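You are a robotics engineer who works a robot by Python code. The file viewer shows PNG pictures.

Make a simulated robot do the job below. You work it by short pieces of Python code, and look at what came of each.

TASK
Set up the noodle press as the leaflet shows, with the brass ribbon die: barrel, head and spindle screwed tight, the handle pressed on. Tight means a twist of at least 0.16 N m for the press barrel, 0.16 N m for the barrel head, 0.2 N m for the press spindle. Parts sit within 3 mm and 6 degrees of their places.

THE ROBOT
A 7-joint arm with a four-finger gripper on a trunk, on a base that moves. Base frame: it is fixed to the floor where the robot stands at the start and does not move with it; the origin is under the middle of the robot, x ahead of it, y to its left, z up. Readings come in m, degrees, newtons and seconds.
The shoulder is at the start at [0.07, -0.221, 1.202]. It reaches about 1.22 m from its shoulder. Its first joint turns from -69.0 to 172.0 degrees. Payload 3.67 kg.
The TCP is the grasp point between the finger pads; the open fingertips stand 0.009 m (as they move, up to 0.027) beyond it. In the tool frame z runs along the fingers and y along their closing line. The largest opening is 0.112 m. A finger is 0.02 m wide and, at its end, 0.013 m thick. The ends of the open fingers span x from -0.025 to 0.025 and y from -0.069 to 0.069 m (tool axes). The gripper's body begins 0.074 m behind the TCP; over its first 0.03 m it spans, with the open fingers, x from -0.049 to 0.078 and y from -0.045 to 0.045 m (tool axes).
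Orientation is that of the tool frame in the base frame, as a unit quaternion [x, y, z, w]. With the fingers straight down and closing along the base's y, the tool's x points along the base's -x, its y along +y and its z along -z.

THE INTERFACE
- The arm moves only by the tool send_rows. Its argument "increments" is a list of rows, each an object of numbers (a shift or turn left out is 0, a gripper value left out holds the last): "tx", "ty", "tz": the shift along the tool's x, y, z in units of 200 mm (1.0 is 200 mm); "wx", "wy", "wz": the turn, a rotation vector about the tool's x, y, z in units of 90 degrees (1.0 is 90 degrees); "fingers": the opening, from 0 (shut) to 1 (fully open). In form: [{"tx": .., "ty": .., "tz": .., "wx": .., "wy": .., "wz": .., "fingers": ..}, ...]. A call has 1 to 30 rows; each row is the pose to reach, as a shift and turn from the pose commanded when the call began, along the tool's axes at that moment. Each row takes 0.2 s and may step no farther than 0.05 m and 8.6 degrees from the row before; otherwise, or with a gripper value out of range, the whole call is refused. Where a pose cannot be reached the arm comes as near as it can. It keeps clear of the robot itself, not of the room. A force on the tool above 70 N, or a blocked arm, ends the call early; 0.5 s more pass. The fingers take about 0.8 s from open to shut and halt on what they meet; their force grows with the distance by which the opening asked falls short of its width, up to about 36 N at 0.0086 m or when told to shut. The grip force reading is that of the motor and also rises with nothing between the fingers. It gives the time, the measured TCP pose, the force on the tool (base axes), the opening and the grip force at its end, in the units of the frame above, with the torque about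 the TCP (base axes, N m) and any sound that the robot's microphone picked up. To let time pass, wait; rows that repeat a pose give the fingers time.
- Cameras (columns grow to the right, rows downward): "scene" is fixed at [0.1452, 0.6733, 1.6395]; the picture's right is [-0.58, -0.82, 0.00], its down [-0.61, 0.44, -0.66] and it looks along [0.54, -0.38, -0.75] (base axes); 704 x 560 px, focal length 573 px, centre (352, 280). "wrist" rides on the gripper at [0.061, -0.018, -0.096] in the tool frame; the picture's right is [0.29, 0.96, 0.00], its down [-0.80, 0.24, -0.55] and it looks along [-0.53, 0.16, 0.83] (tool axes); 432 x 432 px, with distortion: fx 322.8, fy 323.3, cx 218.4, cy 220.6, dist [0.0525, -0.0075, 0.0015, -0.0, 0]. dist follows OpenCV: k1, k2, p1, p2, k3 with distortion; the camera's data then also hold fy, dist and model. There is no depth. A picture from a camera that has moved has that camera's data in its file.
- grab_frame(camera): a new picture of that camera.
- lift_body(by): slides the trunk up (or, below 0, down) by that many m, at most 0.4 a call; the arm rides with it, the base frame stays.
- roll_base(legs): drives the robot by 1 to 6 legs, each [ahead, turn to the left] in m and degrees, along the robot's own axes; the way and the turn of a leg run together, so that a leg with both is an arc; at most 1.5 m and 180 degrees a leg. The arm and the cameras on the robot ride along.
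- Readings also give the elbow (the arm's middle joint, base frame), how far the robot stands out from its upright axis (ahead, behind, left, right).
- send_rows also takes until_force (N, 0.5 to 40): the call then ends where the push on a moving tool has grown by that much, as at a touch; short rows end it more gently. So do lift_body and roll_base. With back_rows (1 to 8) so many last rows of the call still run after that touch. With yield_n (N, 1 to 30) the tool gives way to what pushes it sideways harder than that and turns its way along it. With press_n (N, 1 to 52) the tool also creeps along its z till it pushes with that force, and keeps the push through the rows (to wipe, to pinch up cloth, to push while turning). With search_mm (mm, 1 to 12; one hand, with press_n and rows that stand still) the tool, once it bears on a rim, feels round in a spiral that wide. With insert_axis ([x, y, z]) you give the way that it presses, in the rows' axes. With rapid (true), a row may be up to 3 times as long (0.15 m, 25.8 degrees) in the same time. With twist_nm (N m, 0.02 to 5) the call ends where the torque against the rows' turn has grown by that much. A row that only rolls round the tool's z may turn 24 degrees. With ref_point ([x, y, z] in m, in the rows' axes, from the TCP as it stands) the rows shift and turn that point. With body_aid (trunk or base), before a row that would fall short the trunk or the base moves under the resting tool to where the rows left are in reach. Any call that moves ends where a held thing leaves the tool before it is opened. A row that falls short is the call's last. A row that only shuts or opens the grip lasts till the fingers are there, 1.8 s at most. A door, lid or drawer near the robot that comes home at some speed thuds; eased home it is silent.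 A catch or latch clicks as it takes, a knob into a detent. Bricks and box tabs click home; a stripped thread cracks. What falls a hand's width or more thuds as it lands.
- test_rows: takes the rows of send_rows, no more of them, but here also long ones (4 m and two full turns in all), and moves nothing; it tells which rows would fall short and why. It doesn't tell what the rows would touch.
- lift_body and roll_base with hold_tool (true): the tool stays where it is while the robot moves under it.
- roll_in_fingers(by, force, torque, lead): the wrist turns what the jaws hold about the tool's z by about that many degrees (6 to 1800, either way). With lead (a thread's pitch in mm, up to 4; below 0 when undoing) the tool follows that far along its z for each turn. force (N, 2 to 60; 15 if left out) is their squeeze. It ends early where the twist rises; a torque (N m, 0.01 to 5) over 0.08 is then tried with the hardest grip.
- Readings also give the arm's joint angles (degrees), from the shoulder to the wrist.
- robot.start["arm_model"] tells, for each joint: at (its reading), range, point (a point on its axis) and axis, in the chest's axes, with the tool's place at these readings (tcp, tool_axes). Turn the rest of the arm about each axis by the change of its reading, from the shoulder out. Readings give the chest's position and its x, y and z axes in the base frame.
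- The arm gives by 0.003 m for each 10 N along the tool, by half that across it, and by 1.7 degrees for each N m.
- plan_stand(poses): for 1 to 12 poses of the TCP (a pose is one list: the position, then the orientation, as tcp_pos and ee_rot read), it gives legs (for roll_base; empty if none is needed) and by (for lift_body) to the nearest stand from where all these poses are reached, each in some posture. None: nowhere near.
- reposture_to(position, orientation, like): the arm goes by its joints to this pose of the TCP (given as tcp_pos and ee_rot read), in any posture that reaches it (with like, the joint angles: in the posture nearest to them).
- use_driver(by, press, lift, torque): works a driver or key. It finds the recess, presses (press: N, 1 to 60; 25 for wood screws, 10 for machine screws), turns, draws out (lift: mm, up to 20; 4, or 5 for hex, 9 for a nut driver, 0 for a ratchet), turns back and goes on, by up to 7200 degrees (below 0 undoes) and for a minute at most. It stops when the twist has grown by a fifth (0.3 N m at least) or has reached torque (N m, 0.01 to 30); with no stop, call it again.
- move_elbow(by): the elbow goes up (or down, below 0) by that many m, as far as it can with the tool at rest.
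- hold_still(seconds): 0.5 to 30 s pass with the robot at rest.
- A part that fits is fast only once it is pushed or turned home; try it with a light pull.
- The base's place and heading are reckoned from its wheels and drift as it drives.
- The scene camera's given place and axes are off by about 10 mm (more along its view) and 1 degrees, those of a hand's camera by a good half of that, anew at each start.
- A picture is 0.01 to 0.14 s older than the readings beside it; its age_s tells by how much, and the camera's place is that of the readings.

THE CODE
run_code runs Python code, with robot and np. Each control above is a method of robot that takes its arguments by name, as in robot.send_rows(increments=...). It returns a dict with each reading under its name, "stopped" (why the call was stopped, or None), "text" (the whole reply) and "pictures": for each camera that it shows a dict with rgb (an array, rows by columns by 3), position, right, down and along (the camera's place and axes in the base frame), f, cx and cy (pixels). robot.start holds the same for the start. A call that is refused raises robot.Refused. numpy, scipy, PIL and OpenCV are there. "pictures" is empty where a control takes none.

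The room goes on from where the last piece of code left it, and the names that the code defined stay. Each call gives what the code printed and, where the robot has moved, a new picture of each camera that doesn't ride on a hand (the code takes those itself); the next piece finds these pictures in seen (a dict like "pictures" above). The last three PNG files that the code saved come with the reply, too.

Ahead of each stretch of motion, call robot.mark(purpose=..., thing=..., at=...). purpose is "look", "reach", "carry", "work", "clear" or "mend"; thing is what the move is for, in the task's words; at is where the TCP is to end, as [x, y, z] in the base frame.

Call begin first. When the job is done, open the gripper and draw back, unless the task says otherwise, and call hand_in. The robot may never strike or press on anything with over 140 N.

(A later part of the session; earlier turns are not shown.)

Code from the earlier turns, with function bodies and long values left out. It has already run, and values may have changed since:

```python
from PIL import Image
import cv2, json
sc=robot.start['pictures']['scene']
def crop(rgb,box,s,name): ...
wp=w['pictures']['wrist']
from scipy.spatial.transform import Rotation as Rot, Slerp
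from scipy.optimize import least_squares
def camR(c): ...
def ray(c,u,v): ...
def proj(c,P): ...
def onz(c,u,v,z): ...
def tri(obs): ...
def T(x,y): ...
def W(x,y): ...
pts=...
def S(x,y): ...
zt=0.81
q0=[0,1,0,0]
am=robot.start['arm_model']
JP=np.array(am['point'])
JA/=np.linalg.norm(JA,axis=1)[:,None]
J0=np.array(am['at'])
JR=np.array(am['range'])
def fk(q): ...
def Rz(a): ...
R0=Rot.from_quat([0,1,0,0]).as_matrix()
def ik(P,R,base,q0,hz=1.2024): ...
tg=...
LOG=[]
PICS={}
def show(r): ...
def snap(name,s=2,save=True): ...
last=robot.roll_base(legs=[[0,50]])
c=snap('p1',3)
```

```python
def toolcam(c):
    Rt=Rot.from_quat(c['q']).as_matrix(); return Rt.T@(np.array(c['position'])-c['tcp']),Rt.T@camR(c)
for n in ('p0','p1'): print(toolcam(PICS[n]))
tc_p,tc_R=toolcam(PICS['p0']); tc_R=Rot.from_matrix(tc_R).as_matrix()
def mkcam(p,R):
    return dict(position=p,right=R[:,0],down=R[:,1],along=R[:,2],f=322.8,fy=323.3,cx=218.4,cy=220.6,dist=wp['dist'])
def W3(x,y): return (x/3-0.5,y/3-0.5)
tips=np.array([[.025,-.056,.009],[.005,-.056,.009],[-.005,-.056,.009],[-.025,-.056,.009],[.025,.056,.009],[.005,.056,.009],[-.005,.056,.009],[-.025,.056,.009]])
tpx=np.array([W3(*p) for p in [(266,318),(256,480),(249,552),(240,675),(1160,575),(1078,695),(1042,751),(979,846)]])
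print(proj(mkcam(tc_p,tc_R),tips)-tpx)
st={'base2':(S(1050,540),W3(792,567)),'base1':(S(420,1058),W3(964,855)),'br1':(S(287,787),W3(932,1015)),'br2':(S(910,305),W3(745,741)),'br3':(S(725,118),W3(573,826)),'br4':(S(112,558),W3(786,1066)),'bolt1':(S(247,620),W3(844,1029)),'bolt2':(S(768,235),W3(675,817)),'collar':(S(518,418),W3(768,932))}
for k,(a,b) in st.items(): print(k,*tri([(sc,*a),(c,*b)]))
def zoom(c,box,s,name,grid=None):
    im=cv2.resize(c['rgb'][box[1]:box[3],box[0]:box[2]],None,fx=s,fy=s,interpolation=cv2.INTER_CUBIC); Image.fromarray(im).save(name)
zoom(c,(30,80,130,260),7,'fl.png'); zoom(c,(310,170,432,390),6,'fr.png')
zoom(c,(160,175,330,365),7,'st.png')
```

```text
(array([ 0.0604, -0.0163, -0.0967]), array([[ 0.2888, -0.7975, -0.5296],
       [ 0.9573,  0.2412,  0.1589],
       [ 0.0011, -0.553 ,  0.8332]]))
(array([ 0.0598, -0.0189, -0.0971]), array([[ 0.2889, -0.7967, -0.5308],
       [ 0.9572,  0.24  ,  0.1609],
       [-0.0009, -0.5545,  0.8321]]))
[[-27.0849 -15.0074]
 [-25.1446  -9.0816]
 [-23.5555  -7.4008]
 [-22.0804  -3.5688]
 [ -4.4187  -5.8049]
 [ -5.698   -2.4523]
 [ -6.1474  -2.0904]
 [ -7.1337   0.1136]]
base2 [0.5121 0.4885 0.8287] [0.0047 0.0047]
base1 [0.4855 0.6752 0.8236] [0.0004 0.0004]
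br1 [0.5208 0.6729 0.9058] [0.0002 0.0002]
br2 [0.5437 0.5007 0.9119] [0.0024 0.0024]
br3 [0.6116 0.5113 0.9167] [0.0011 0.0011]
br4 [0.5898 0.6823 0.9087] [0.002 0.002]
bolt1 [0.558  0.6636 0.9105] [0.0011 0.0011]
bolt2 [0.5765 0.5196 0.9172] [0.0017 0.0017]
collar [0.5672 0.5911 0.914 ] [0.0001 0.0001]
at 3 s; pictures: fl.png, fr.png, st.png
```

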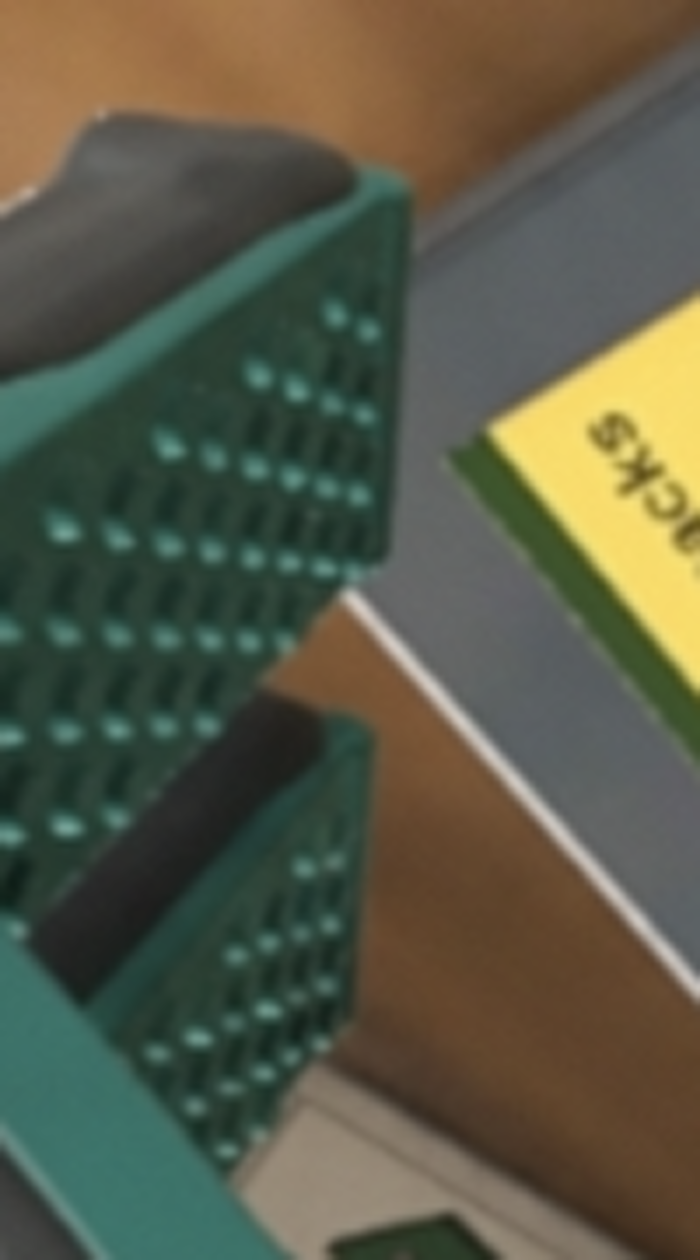

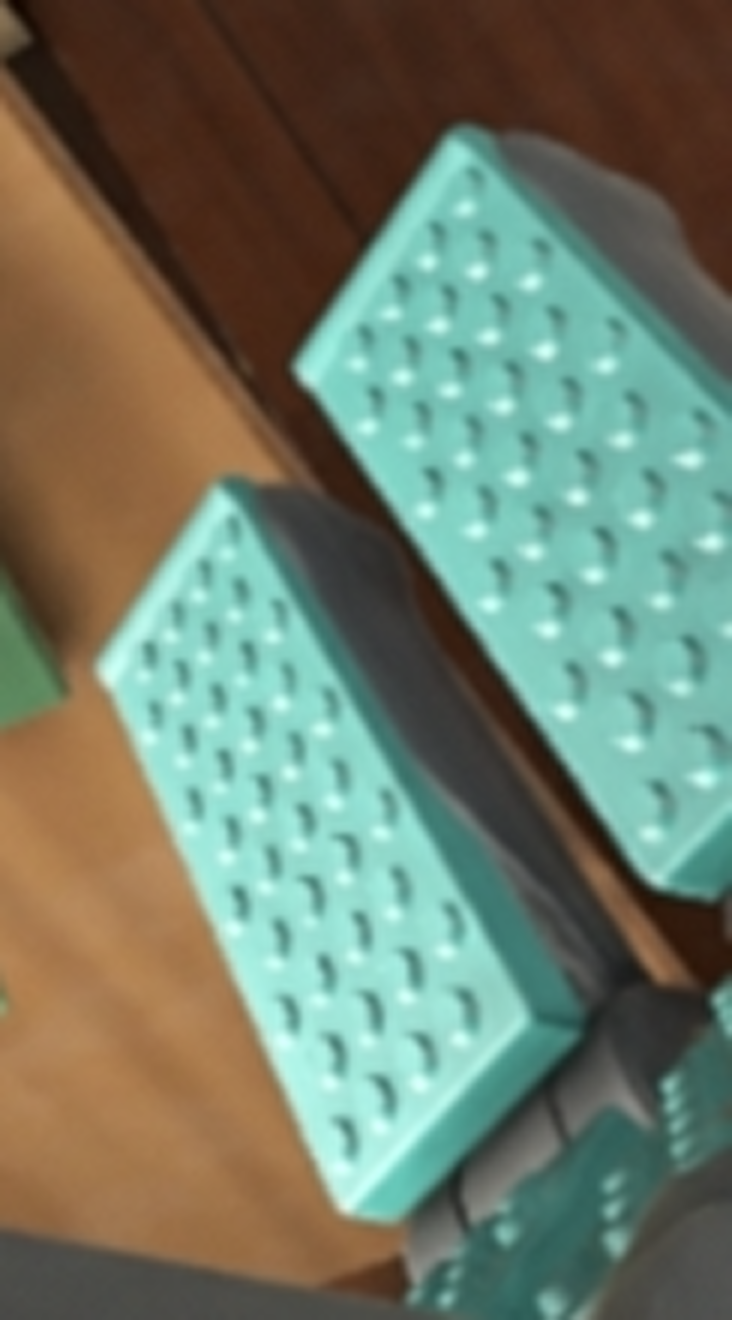

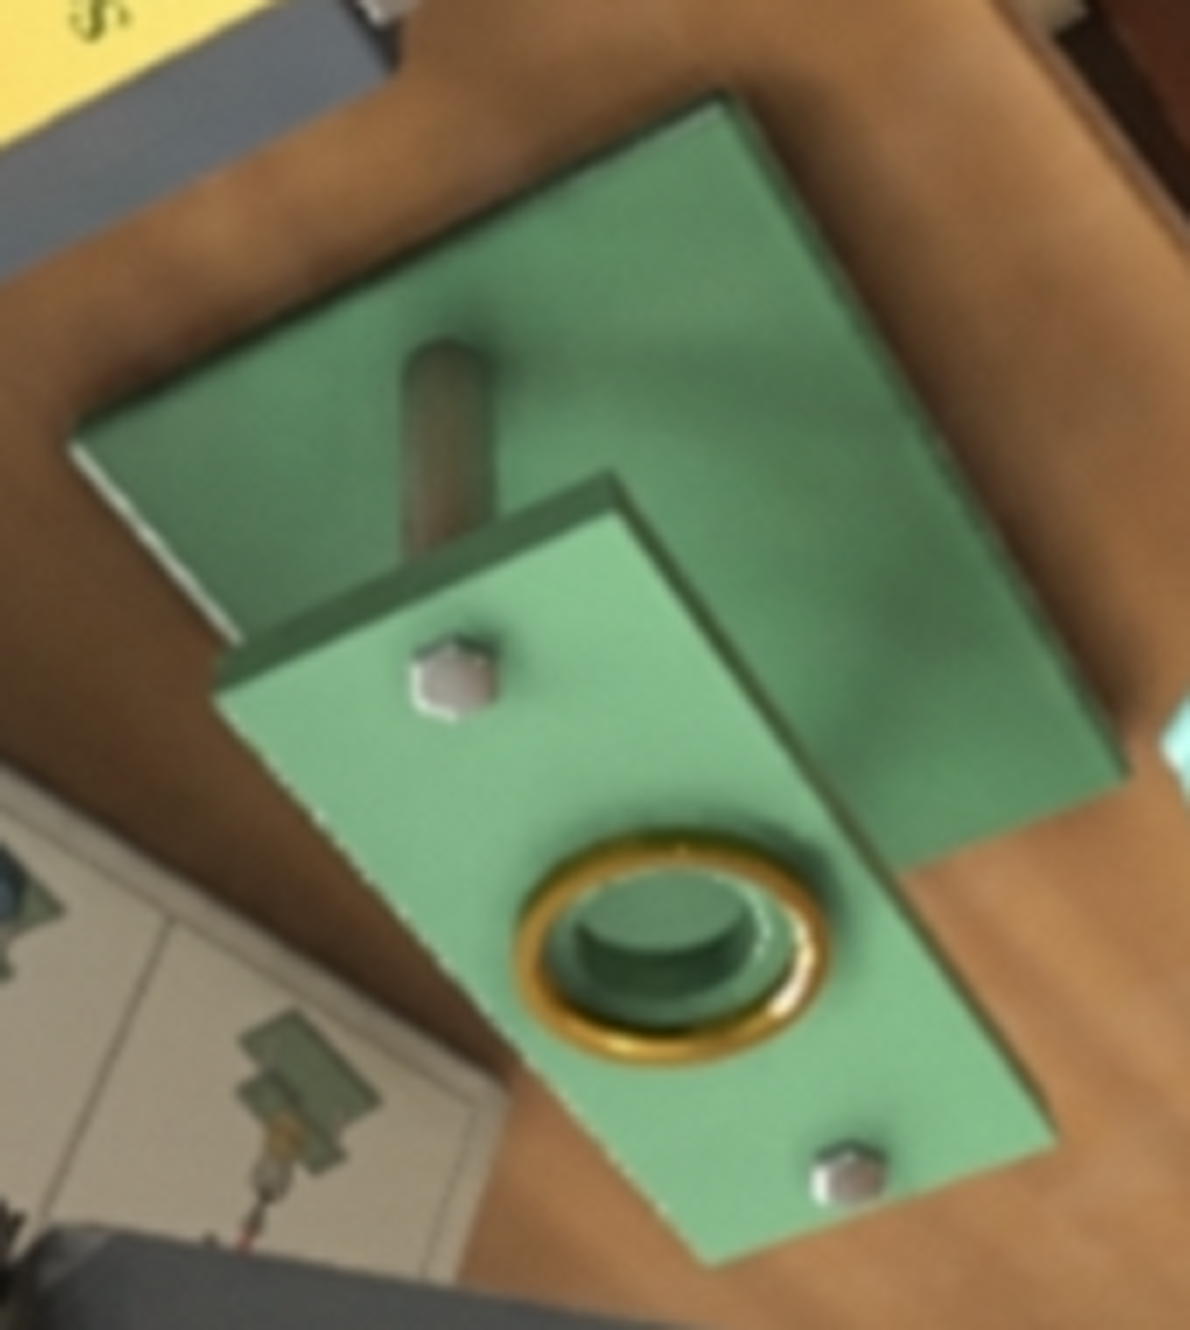

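```python
def Z(x0,y0,s): return lambda X,Y:(x0+X/s-0.5,y0+Y/s-0.5)
zl=Z(30,80,7);zr=Z(310,170,6)
tpx=np.array([zl(408,187),zl(388,565),zl(374,730),zl(353,1025),zr(455,128),zr(293,368),zr(220,482),zr(97,668),zr(530,1020),zr(340,1212),zr(650,885)])
tc_p0=np.array([0.0605,-0.0177,-0.0966]); tc_R0=tc_R
def tipmodel(hw,xo,xi,zb,zt=0.009,hb=None):
    hb=hw if hb is None else hb
    return np.array([[xo,-hw,zt],[xi,-hw,zt],[-xi,-hw,zt],[-xo,-hw,zt],[xo,hw,zt],[xi,hw,zt],[-xi,hw,zt],[-xo,hw,zt],[-xi,hb,zb],[-xo,hb,zb],[xi,hb,zb]])
def camt(x): return mkcam(tc_p0+x[:3],Rot.from_rotvec(x[3:6]).as_matrix()@tc_R0)
for wr in (0.001,1):
  def f(x): return np.r_[(proj(camt(x),tipmodel(0.056,x[6],x[7],x[8],hb=x[9]))-tpx).ravel()/0.7,wr*x[3:6]/0.008]
  s=least_squares(f,np.r_[np.zeros(6),.025,.005,-.03,.056]);print(s.x[:3]*1000,np.degrees(s.x[3:6]),s.x[6:]*1000,s.fun.round(1))
```

```text
[ 4.4597 -5.1251 -5.2536] [-0.1533 -0.303   0.3364] [ 24.918    5.2608 -35.0783  57.9133] [ 0.2  0.3 -0.5 -0.5  0.   1.2  0.1 -0.9  0.1  0.2  0.4 -0.1 -0.1 -0.4 -0.5  0.2  0.1 -1.6 -0.5  0.9  0.3  0.6 -0.  -0.   0. ]
[ 4.1533 -5.1938 -5.3943] [-0.1674 -0.1577  0.3081] [ 24.8825   5.2512 -35.1517  57.7828] [ 0.4  0.2 -0.4 -0.6 -0.   1.1  0.  -0.9 -0.1  0.3  0.4 -0.  -0.1 -0.3 -0.4  0.3  0.1 -1.7 -0.4  1.1  0.3  0.5 -0.4 -0.3  0.7]
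at 3 s; pictures: none, as the robot has not moved
```

```python
CAMX=s.x[:6].copy()
def RY(yaw): return Rz(yaw)@R0
NOM=np.array([0.061,-0.018,-0.096])
def camtcp(c):
    Rt=Rot.from_matrix(camR(c)@tc_R0.T).as_matrix(); return np.array(c['position'])-Rt@NOM,Rt
print(camtcp(PICS['p0'])[0],camtcp(PICS['p1'])[0])
cmdP=(np.array(last['tcp_pos'])+camtcp(PICS['p1'])[0])/2; cmdR=RY(51.6); cmdW=0.112
def mkrows(poses):
    rows=[]
    for P,R,wd in poses:
        d=cmdR.T@(np.array(P)-cmdP)/0.2; r=Rot.from_matrix(cmdR.T@R).as_rotvec()/(np.pi/2)
        row=dict(tx=d[0],ty=d[1],tz=d[2],wx=r[0],wy=r[1],wz=r[2])
        if wd is not None: row['fingers']=float(np.clip(wd/0.112,0,1))
        rows.append({k:float(v) for k,v in row.items()})
    return rows
def path(vias,R=None,wd=None,step=0.04,astep=7.5,rad=0.04,rspan=(0,1),wspan=(0,1),nmin=2):
    pts=[cmdP]+[np.array(v,float) for v in vias]; R=cmdR if R is None else R
    dense=[pts[0]]
    for i in range(1,len(pts)-1):
        a,b,c_=pts[i-1:i+2]; la,lc=np.linalg.norm(a-b),np.linalg.norm(c_-b)
        p1=b+(a-b)/la*min(rad,la*(0.5 if i>1 else 0.7)); p2=b+(c_-b)/lc*min(rad,lc*(0.5 if i<len(pts)-2 else 0.7))
        for t in np.linspace(0,1,12): dense.append((1-t)**2*p1+2*t*(1-t)*b+t*t*p2)
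    dense.append(pts[-1]); dense=np.array(dense)
    L=np.r_[0,np.cumsum(np.linalg.norm(np.diff(dense,axis=0),axis=1)+1e-9)]
    rv=Rot.from_matrix(cmdR.T@R).as_rotvec(); ang=np.degrees(np.linalg.norm(rv))
    for n in range(nmin,200):
        v=np.minimum(1,np.minimum(np.arange(1,n+1)/2.5,np.arange(n,0,-1)/3.0)); u=np.cumsum(v)/v.sum()
        ur=np.clip((u-rspan[0])/(rspan[1]-rspan[0]),0,1)
        if np.max(np.diff(np.r_[0,u]))*L[-1]<=step and np.max(np.diff(np.r_[0,ur]))*ang<=astep: break
    out=[]
    for ui,ri in zip(u,ur):
        P=np.array([np.interp(ui*L[-1],L,dense[:,k]) for k in range(3)])
        wi=None if wd is None else (wd if ui>=wspan[0] else None)
        out.append((P,cmdR@Rot.from_rotvec(rv*ri).as_matrix(),wi))
    return out
def run(poses,quiet=False,**kw):
    global last,cmdP,cmdR,cmdW
    for i in range(0,len(poses),30):
        ch=poses[i:i+30]
        last=robot.send_rows(increments=mkrows(ch),**kw)
        if last['stopped'] or 'press_n' in kw or 'yield_n' in kw:
            cmdP=np.array(last['tcp_pos']); cmdR=Rot.from_quat(last['ee_rot']).as_matrix()
        else: cmdP=np.array(ch[-1][0],float); cmdR=ch[-1][1]
        LOG.append((cmdP.copy(),last['tcp_pos'],last['contact_force'],last['joint angles']))
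        if last['stopped']: break
    if not quiet: show(last); print('cmd',cmdP)
    return last
def snap(name,s=3,save=True):
    c=dict(robot.grab_frame(camera='wrist')['pictures']['wrist'])
    c['tcp']=np.array(last['tcp_pos']); c['q']=np.array(last['ee_rot']); c['w']=last['grip_width']; c['cmdP']=cmdP.copy(); c['cmdR']=cmdR.copy(); PICS[name]=c
    print(name,'camtcp',camtcp(c)[0],'read',c['tcp'],'cmd',cmdP)
    if save: Image.fromarray(cv2.resize(c['rgb'],None,fx=s,fy=s,interpolation=cv2.INTER_CUBIC)).save(name+'.png')
    return c
PICS['p1']['cmdP']=cmdP.copy();PICS['p1']['cmdR']=cmdR.copy()
robot.mark(purpose='reach',thing='brass ribbon die',at=[0.68,0.20,0.84])
run(path([[0.665,0.205,0.975]],RY(18),0.066))
c=snap('p2')
```

```text
[ 0.6091 -0.182   1.0722] [0.5231 0.3641 1.0709]
{'t': 5.4, 'stopped': None, 'tcp_pos': [0.6612, 0.2053, 0.9755], 'ee_rot': [-0.158, 0.987, -0.001, 0.001], 'contact_force': [-0.8, 1.1, 0.1], 'torque': [0.01, 0.0, 0.0], 'grip_width': 0.0655, 'grip_force': 0.1, 'joint angles': [150.8, 15.3, -12.6, 124.6, -17.0, -24.3, 30.5]}
["joints allow a turn about the tool's z of: [190.0, -250.0]"]
cmd [0.665 0.205 0.975]
p2 camtcp [0.6627 0.2069 0.9764] read [0.6612 0.2053 0.9755] cmd [0.665 0.205 0.975]
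at 5 s; pictures: scene, p2.png
```

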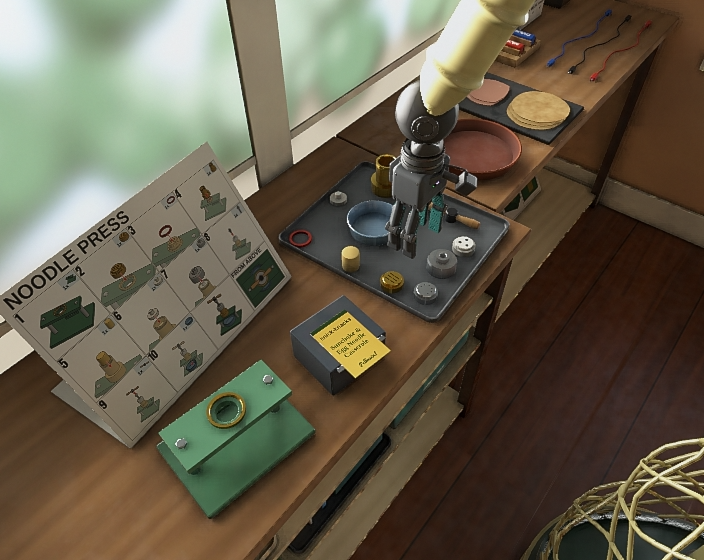

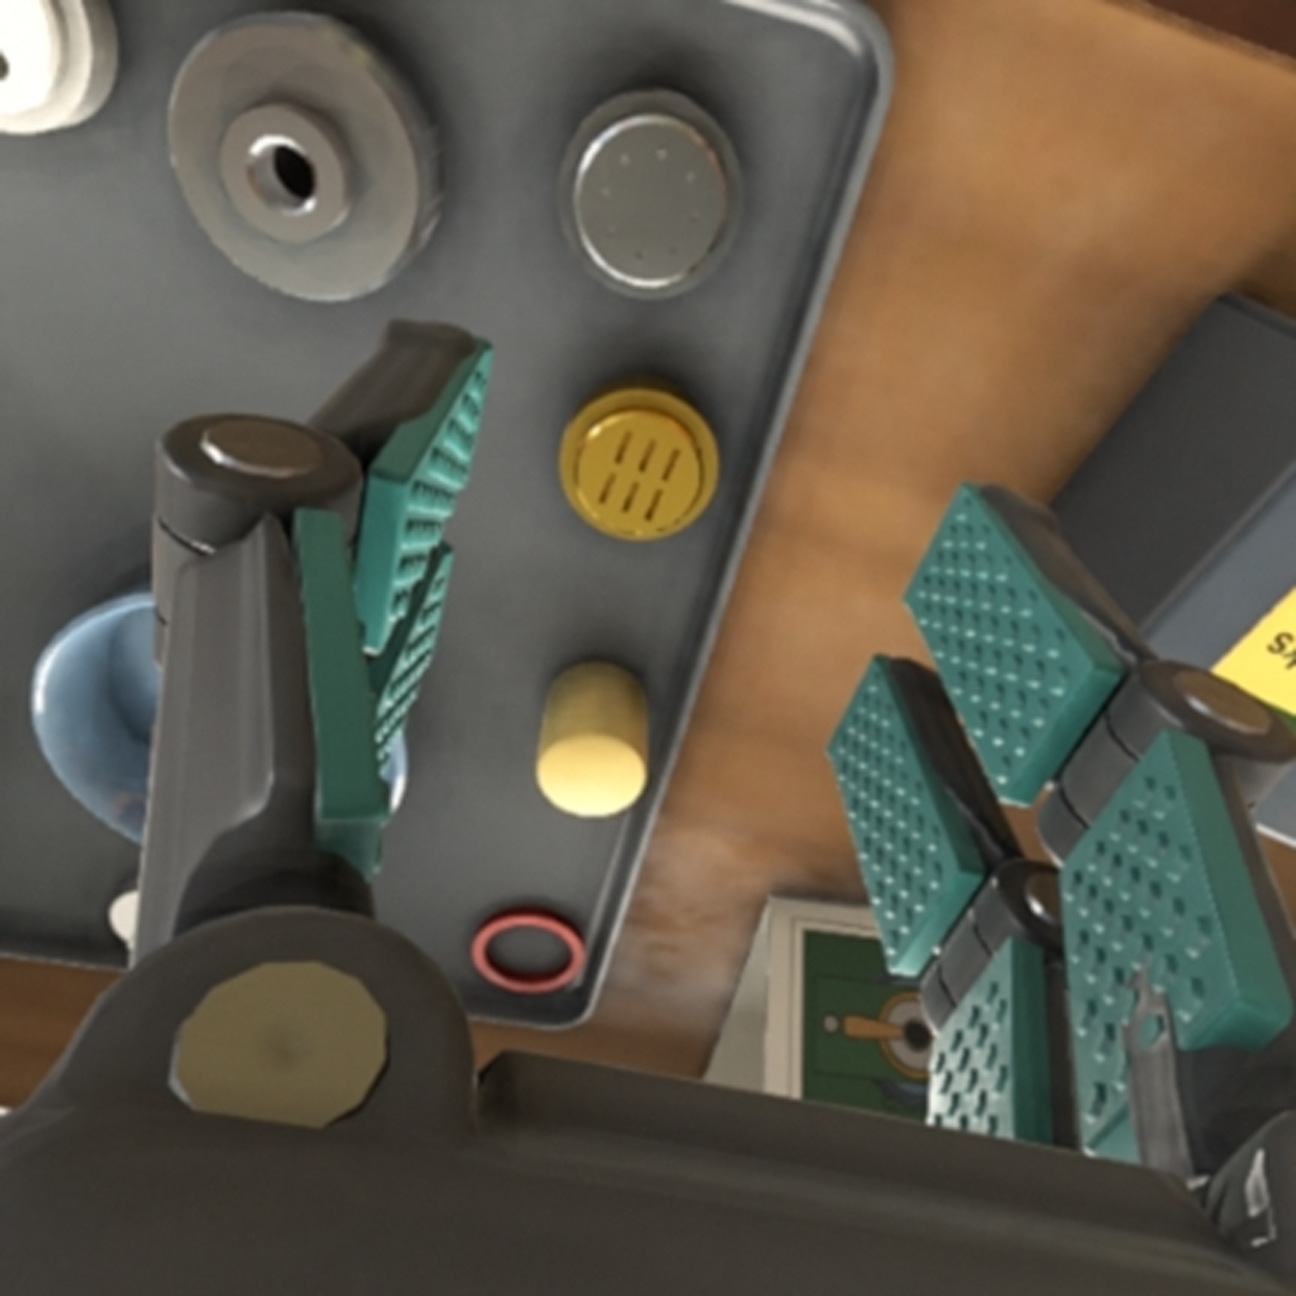

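```python
print(last['text'])
zoom(c,(175,115,255,195),12,'a.png')
crop(sc['rgb'],(335,235,465,315),10,'b.png')
tp2=np.array([W3(*p) for p in [(492,343),(452,548),(966,484),(905,598),(876,655),(827,751)]])
def tm2(hw,zt,y0=0): return np.array([[.0249,y0-hw,zt],[-.0052,y0-hw,zt],[.0249,y0+hw,zt],[.0052,y0+hw,zt],[-.0052,y0+hw,zt],[-.0249,y0+hw,zt]])
s2=least_squares(lambda x:(proj(camt(CAMX),tm2(*x))-tp2).ravel(),[.033,.02,0]);print(s2.x*1000,s2.fun)
def wc(n,x=None):
    c=PICS[n]; x=CAMX if x is None else x
    P,Rt=camtcp(c)
    d=mkcam(P+Rt@(tc_p0+x[:3]),Rt@Rot.from_rotvec(x[3:6]).as_matrix()@tc_R0); d['rgb']=c['rgb']; return d
for k,a,b in [('die',T(610,740),W3(638,474)),('steel',T(779,798),W3(651,200)),('head',T(865,628),W3(283,172)),('dough',T(403,610),W3(592,775)),('ring',T(153,540),W3(528,952))]:
    print(k,*tri([(sc,*a),(wc('p2'),*b)]))
```

```text
t: 5.4
tcp_pos: [0.6612, 0.2053, 0.9755]
ee_rot: [-0.158, 0.987, -0.001, 0.001]
contact_force: [-0.8, 1.1, 0.1]
torque: [0.01, 0.0, 0.0]
grip_width: 0.0655
grip_force: 0.1
joint angles: [150.8, 15.3, -12.6, 124.6, -17.0, -24.3, 30.5]
elbow: [0.5022, 0.0429, 1.6215]
joints allow a turn about the tool's z of: [190.0, -250.0]
trunk travel left (down, up): [-0.65, 0.19]
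robot x, y, heading: [-0.0024, 0.0001, 51.5]
stands out: [0.63, 0.28, 0.3, 0.449]
chest position: [-0.0004, 0.0001, 1.2025]
chest axes: [[0.6219, 0.7831, -0.0001], [-0.7831, 0.6219, 0.0004], [0.0003, -0.0002, 1.0]]
[33.243  24.1727  0.2778] [-0.0365  0.197   0.0575 -0.3205 -0.3491 -0.8111 -0.1513  0.7177  0.1019  0.2935  0.4628 -0.0406]
die [0.6814 0.2123 0.8478] [0.0093 0.0093]
steel [0.629  0.1782 0.839 ] [0.0111 0.0111]
head [0.6621 0.1133 0.862 ] [0.0128 0.0128]
dough [0.7556 0.2478 0.8734] [0.0051 0.0051]
ring [0.8674 0.2882 0.8401] [0.0026 0.0026]
at 5 s; pictures: a.png, b.png
```

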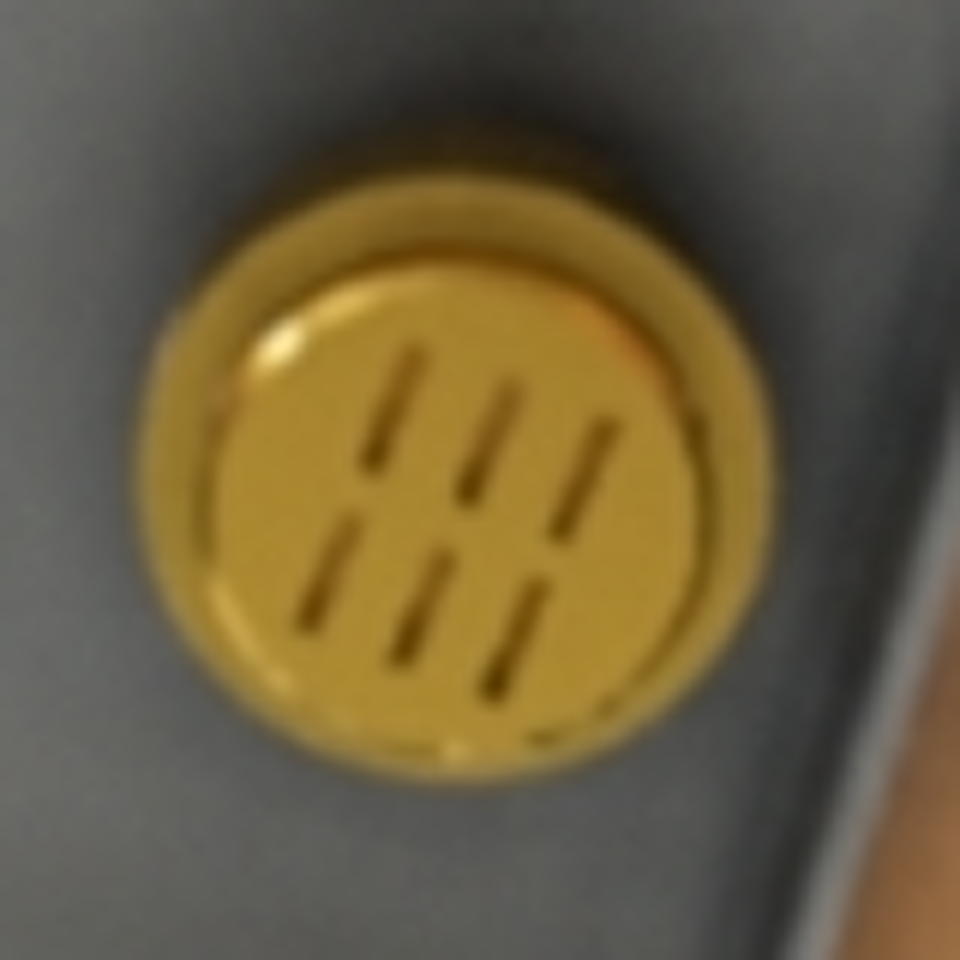

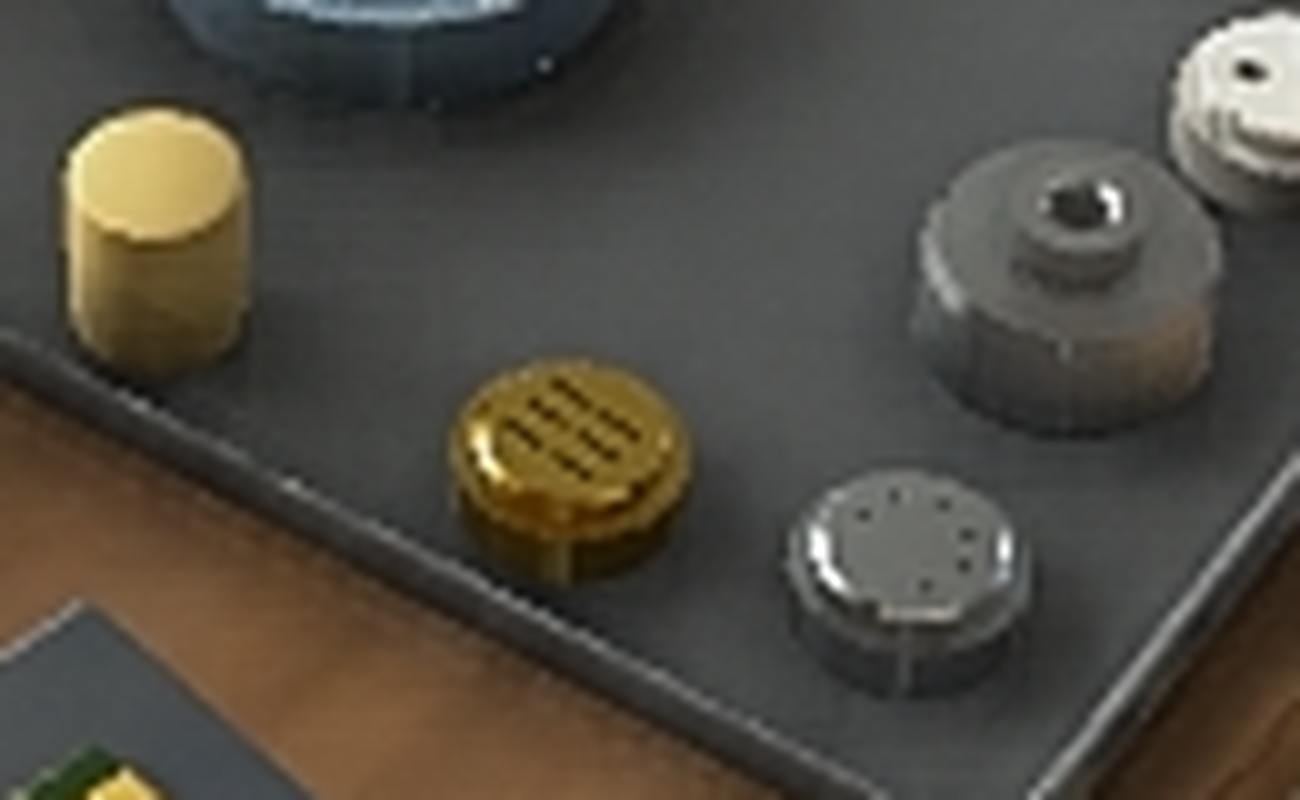

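```python
crop(sc['rgb'],(270,260,410,400),8,'b.png')
B=Z(335,235,10); A2=Z(175,115,12); S1=Z(160,175,7)
OBS={}
def ob(name,**kw):
    OBS.setdefault(name,{}).update(kw)
ob('die',sc=B(571,430),p2=A2(456,528)); ob('steel',sc=B(910,543),p2=W3(651,200)); ob('head',sc=B(1082,205),p2=W3(283,172)); ob('dough',sc=B(156,172),p2=W3(592,775)); ob('ring',sc=T(153,540),p2=W3(528,952))
ob('base2',sc=S(1050,540),p1=S1(727,100)); ob('base1',sc=S(420,1058),p1=S1(1130,775)); ob('br1',sc=S(287,787),p1=S1(1056,1142)); ob('br2',sc=S(910,305),p1=S1(618,512)); ob('br3',sc=S(725,118),p1=S1(212,697)); ob('br4',sc=S(112,558),p1=S1(712,1268))
ob('bolt1',sc=S(247,620),p1=S1(848,1180)); ob('bolt2',sc=S(768,235),p1=S1(453,683)); ob('collar',sc=S(518,418),p1=S1(672,953))
for k in ('hub','spindle','barreltop','white','piston'): ob(k,sc=pts[k][0],p0=pts[k][1])
ob('leafR',sc=(290.8,277.5),p2=W3(770,897))
sc_R0=Rot.from_matrix(camR(sc)).as_matrix()
def scam(y):
    R=Rot.from_rotvec(y[3:6]).as_matrix()@sc_R0
    return dict(position=np.array(sc['position'])+y[:3],right=R[:,0],down=R[:,1],along=R[:,2],f=573.,cx=352.,cy=280.,rgb=sc['rgb'])
def pert(c,d,about):
    Rd=Rot.from_rotvec(d[3:6]).as_matrix(); R=Rd@camR(c); o=dict(c)
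    o.update(position=about+Rd@(c['position']-about)+d[:3],right=R[:,0],down=R[:,1],along=R[:,2]); return o
PTS={};SCX=np.zeros(6);PD={};LEVEL=[['br1','br2','br3','br4'],['bolt1','bolt2'],['base1','base2'],['die','steel','white']]
TIPX=np.array([.0249,.00525,-.035,.0578,.056,.009])
def BA(verbose=True):
    global CAMX,SCX,PTS,PD,TIPX,SCN
    names=[k for k in OBS if len(OBS[k])>=2]; views=sorted({v for k in names for v in OBS[k] if v!='sc'})
    base={v:camtcp(PICS[v]) for v in views}
    for k in names:
        if k not in PTS: PTS[k]=tri([((scam(SCX) if v=='sc' else wc(v)),*uv) for v,uv in OBS[k].items()])[0]
    x0=np.r_[CAMX,SCX,TIPX,np.concatenate([PD.get(v,np.zeros(6)) for v in views]),np.concatenate([PTS[k] for k in names])]
    nv=len(views)
    def un(x): return x[:6],x[6:12],x[12:18],x[18:18+6*nv].reshape(-1,6),x[18+6*nv:].reshape(-1,3)
    idx={v:[i for i,k in enumerate(names) if v in OBS[k]] for v in views+['sc']}
    uv={v:np.array([OBS[names[i]][v] for i in idx[v]]) for v in idx}
    def f(x,det=False):
        cx,sx,tx,pd,P=un(x); r=[]; D={}
        Rc=Rot.from_rotvec(cx[3:6]).as_matrix()@tc_R0
        for j,v in enumerate(views+['sc']):
            if v=='sc': cam=scam(sx); sg=0.5
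            else:
                p,Rt=base[v]; cam=pert(mkcam(p+Rt@(tc_p0+cx[:3]),Rt@Rc),pd[j],p); sg=0.6
                r.append(pd[j]/(np.array([.004,.004,.0007,.002,.002,.02]) if v=='p0' else np.array([.0006]*3+[.002]*3)))
            e=proj(cam,P[idx[v]])-uv[v]; D[v]=e; r.append(e.ravel()/sg)
        r.append((proj(camt(cx),tipmodel(tx[4],tx[0],tx[1],tx[2],zt=tx[5],hb=tx[3]))-tpx).ravel()/0.7)
        r+= [[(tx[4]-.056)/.0007,(tx[5]-.009)/.0007],cx[:3]/.006,cx[3:]/.008,sx[:3]/.015,sx[3:]/.02]
        for g in LEVEL:
            zz=np.array([P[names.index(k),2] for k in g if k in names]); r.append((zz-zz.mean())/.0003)
        if det: return D
        return np.concatenate(r)
    s=least_squares(f,x0,x_scale=0.001,loss='soft_l1',f_scale=1.5)
    CAMX,SCX,TIPX,pd,P=un(s.x); PD=dict(zip(views,pd)); PTS.update(dict(zip(names,P))); SCN=scam(SCX)
    cov=np.linalg.inv(s.jac.T@s.jac); sd=un(np.sqrt(np.diag(cov)))
    print('cost',round(s.cost,1),'cam',CAMX[:3]*1000,np.degrees(CAMX[3:]),'sd',sd[0][:3]*1000,'\nscene',SCX[:3]*1000,np.degrees(SCX[3:]),'tip',TIPX*1000)
    D=f(s.x,True)
    if verbose:
        for v in views: print(v,(PD[v][:3]*1000).round(1),np.degrees(PD[v][3:]).round(2))
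        for i,k in enumerate(names): print(k,P[i],(sd[4][i]*1000).round(1),{v:round(float(np.linalg.norm(D[v][idx[v].index(i)])),1) for v in OBS[k]})
BA()
```

```text
cost 16.0 cam [ 3.6963 -5.1781 -4.9985] [-0.1911 -0.0509  0.2986] sd [0.9874 0.8322 1.5849] 
scene [-16.1891   7.1413  13.0857] [ 0.6383 -0.3468  1.7917] tip [ 24.7772   5.2067 -34.9246  57.4772  55.7986   9.0846]
p0 [-0.2 13.5  0.2] [ 0.04 -0.02  0.29]
p1 [ 0.1  0.1 -0. ] [ 0.01 -0.01 -0.02]
p2 [-0.  -0.2 -0.2] [-0.04  0.03  0.02]
die [0.7009 0.2227 0.8194] [2.3 1.7 5.7] {'sc': 0.3, 'p2': 0.2}
steel [0.6407 0.1858 0.8194] [1.4 1.2 5.7] {'sc': 0.5, 'p2': 0.2}
head [0.6803 0.1147 0.8369] [2.3 1.8 6.8] {'sc': 0.1, 'p2': 0.1}
dough [0.7851 0.2619 0.8415] [3.7 2.3 5.2] {'sc': 0.2, 'p2': 0.2}
ring [0.9092 0.3067 0.8043] [6.2 3.3 6.1] {'sc': 0.1, 'p2': 0.0}
base2 [0.5203 0.5058 0.8018] [1.8 5.1 9.2] {'sc': 0.3, 'p1': 0.3}
base1 [0.4888 0.7031 0.8019] [2.3 9.6 9.2] {'sc': 0.2, 'p1': 0.4}
br1 [0.5256 0.7008 0.8894] [2.1 9.3 7. ] {'sc': 0.3, 'p1': 0.5}
br2 [0.5543 0.5206 0.8895] [1.9 5.2 7. ] {'sc': 0.1, 'p1': 0.2}
br3 [0.6307 0.5329 0.8895] [3.3 5.6 7. ] {'sc': 0.2, 'p1': 0.2}
br4 [0.6013 0.7137 0.8896] [3.1 9.7 7. ] {'sc': 0.2, 'p1': 0.4}
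bolt1 [0.5664 0.6925 0.8931] [2.4 9.1 6.9] {'sc': 0.1, 'p1': 0.2}
bolt2 [0.5906 0.5414 0.8932] [2.5 5.7 6.9] {'sc': 0.2, 'p1': 0.3}
collar [0.5779 0.6167 0.8942] [2.5 7.4 6.9] {'sc': 0.2, 'p1': 0.3}
hub [0.7787 0.009  0.8239] [3.8 3.3 6.1] {'sc': 0.3, 'p0': 0.3}
spindle [0.8873 0.0384 0.8862] [5.7 3.3 5.3] {'sc': 0.2, 'p0': 0.2}
barreltop [0.9426 0.0619 0.8775] [6.9 3.3 5.7] {'sc': 0.2, 'p0': 0.2}
white [0.6972 0.0439 0.8193] [2.6 2.9 5.7] {'sc': 0.3, 'p0': 0.2}
piston [0.9682 0.1746 0.8226] [7.8 3.2 6.7] {'sc': 0.1, 'p0': 0.1}
leafR [0.8304 0.3752 0.7973] [4.6 4.3 6. ] {'sc': 0.7, 'p2': 0.6}
at 5 s; pictures: b.png
```

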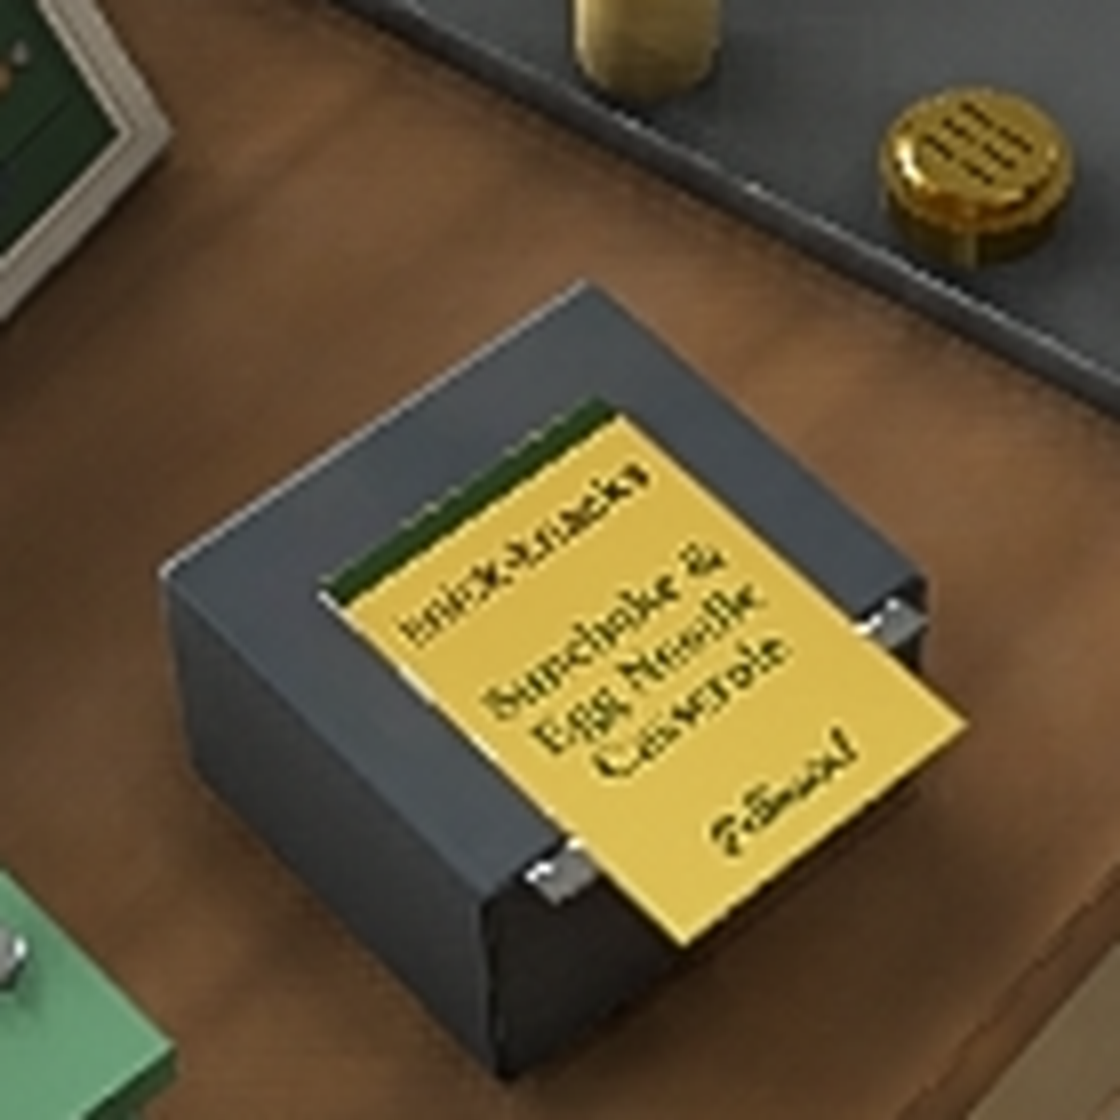

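```python
N=Z(270,260,8)
ob('n1',sc=N(968,724),p1=W3(584,246)); ob('n2',sc=N(685,946),p1=W3(709,464)); ob('n3',sc=N(341,608),p1=W3(443,606)); ob('n4',sc=N(620,413),p1=W3(298,425)); ob('boxc',sc=N(161,572),p1=W3(405,680)); ob('boxd',sc=N(586,281),p2=W3(1228,297))
del OBS['boxd']
cmdP=(camtcp(PICS['p2'])[0]+cmdP)/2
run(path([[0.697,0.221,0.895]],step=0.03))
c=snap('p3')
```

```text
{'t': 7.5, 'stopped': None, 'tcp_pos': [0.6975, 0.2207, 0.8955], 'ee_rot': [-0.158, 0.987, -0.001, 0.001], 'contact_force': [0.2, -0.8, -0.1], 'torque': [0.01, 0.01, 0.0], 'grip_width': 0.0655, 'grip_force': 0.1, 'joint angles': [140.3, 18.0, -11.2, 118.8, -19.3, -19.6, 31.5]}
["joints allow a turn about the tool's z of: [220.0, -250.0]"]
cmd [0.697 0.221 0.895]
p3 camtcp [0.6969 0.2201 0.8968] read [0.6975 0.2207 0.8955] cmd [0.697 0.221 0.895]
at 8 s; pictures: scene, p3.png
```

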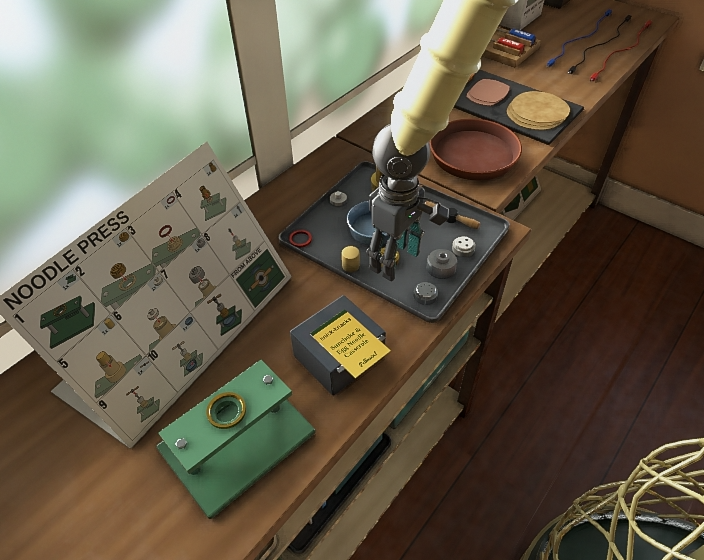

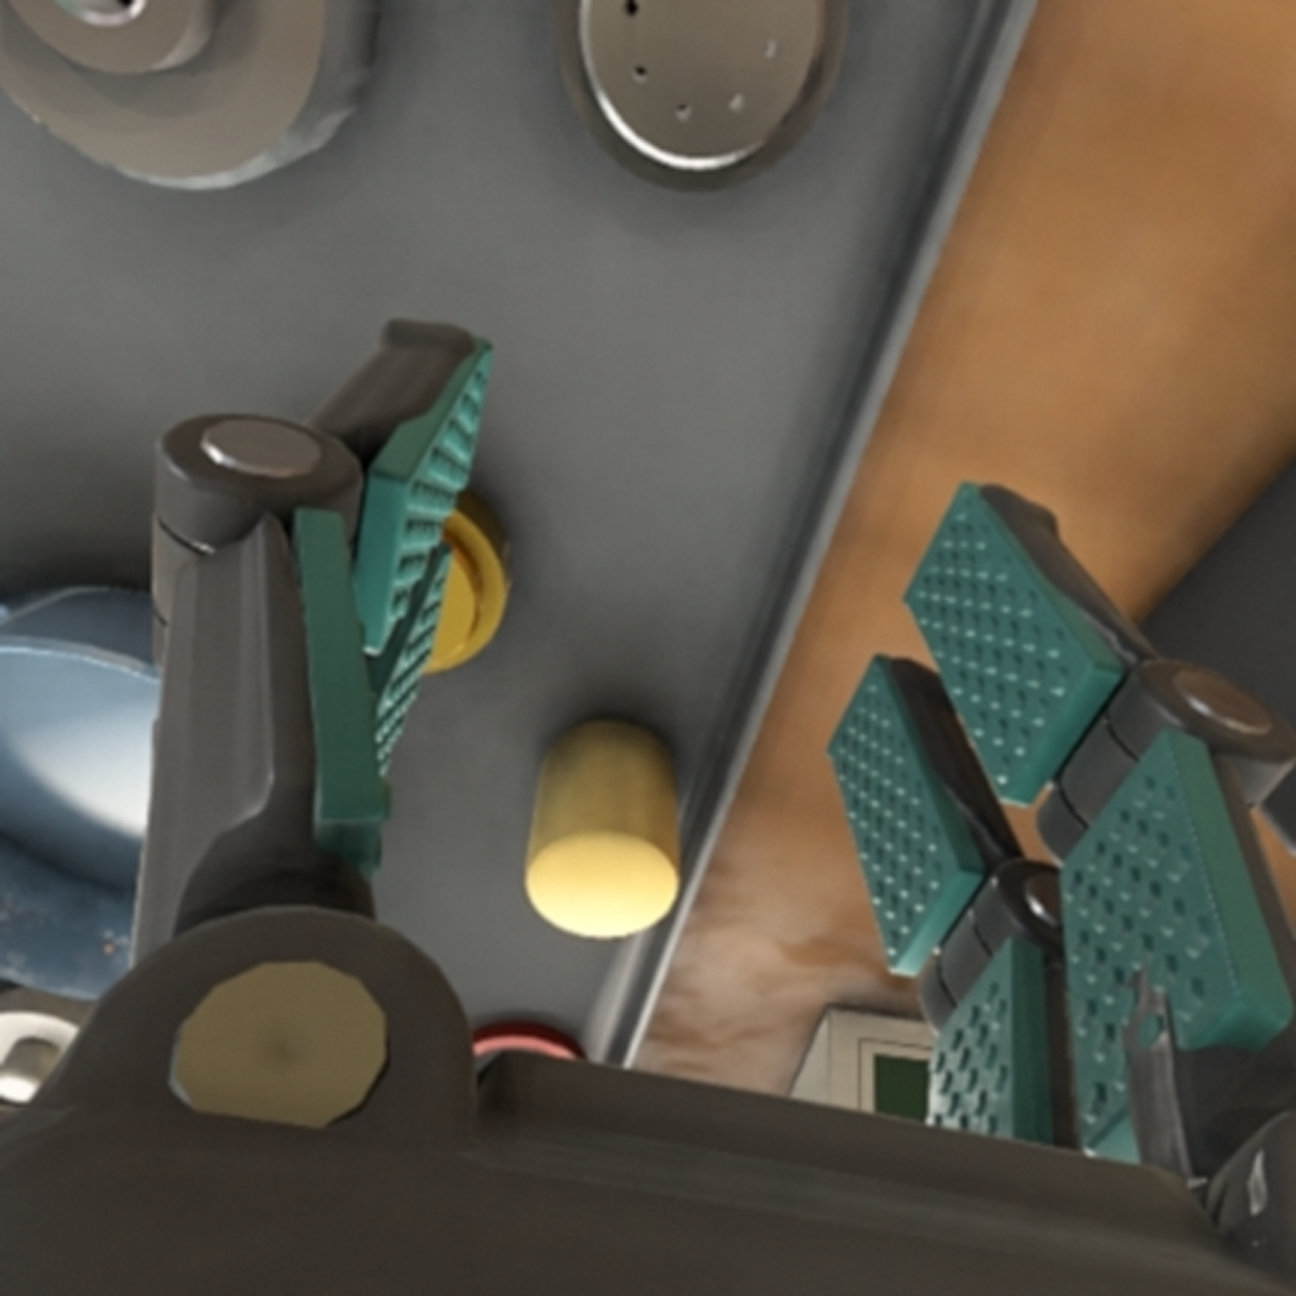

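```python
s3=robot.grab_frame(camera='scene')['pictures']['scene']
crop(s3['rgb'],(270,130,530,330),5,'a.png')
d=np.abs(s3['rgb'].astype(int)-sc['rgb'].astype(int)).sum(2)
Image.fromarray(np.clip(d*2,0,255).astype(np.uint8)).resize((1408,1120)).save('b.png')
c=snap('p3b')
```

```text
p3b camtcp [0.6969 0.2201 0.8968] read [0.6975 0.2207 0.8955] cmd [0.697 0.221 0.895]
at 8 s; pictures: a.png, b.png, p3b.png
```

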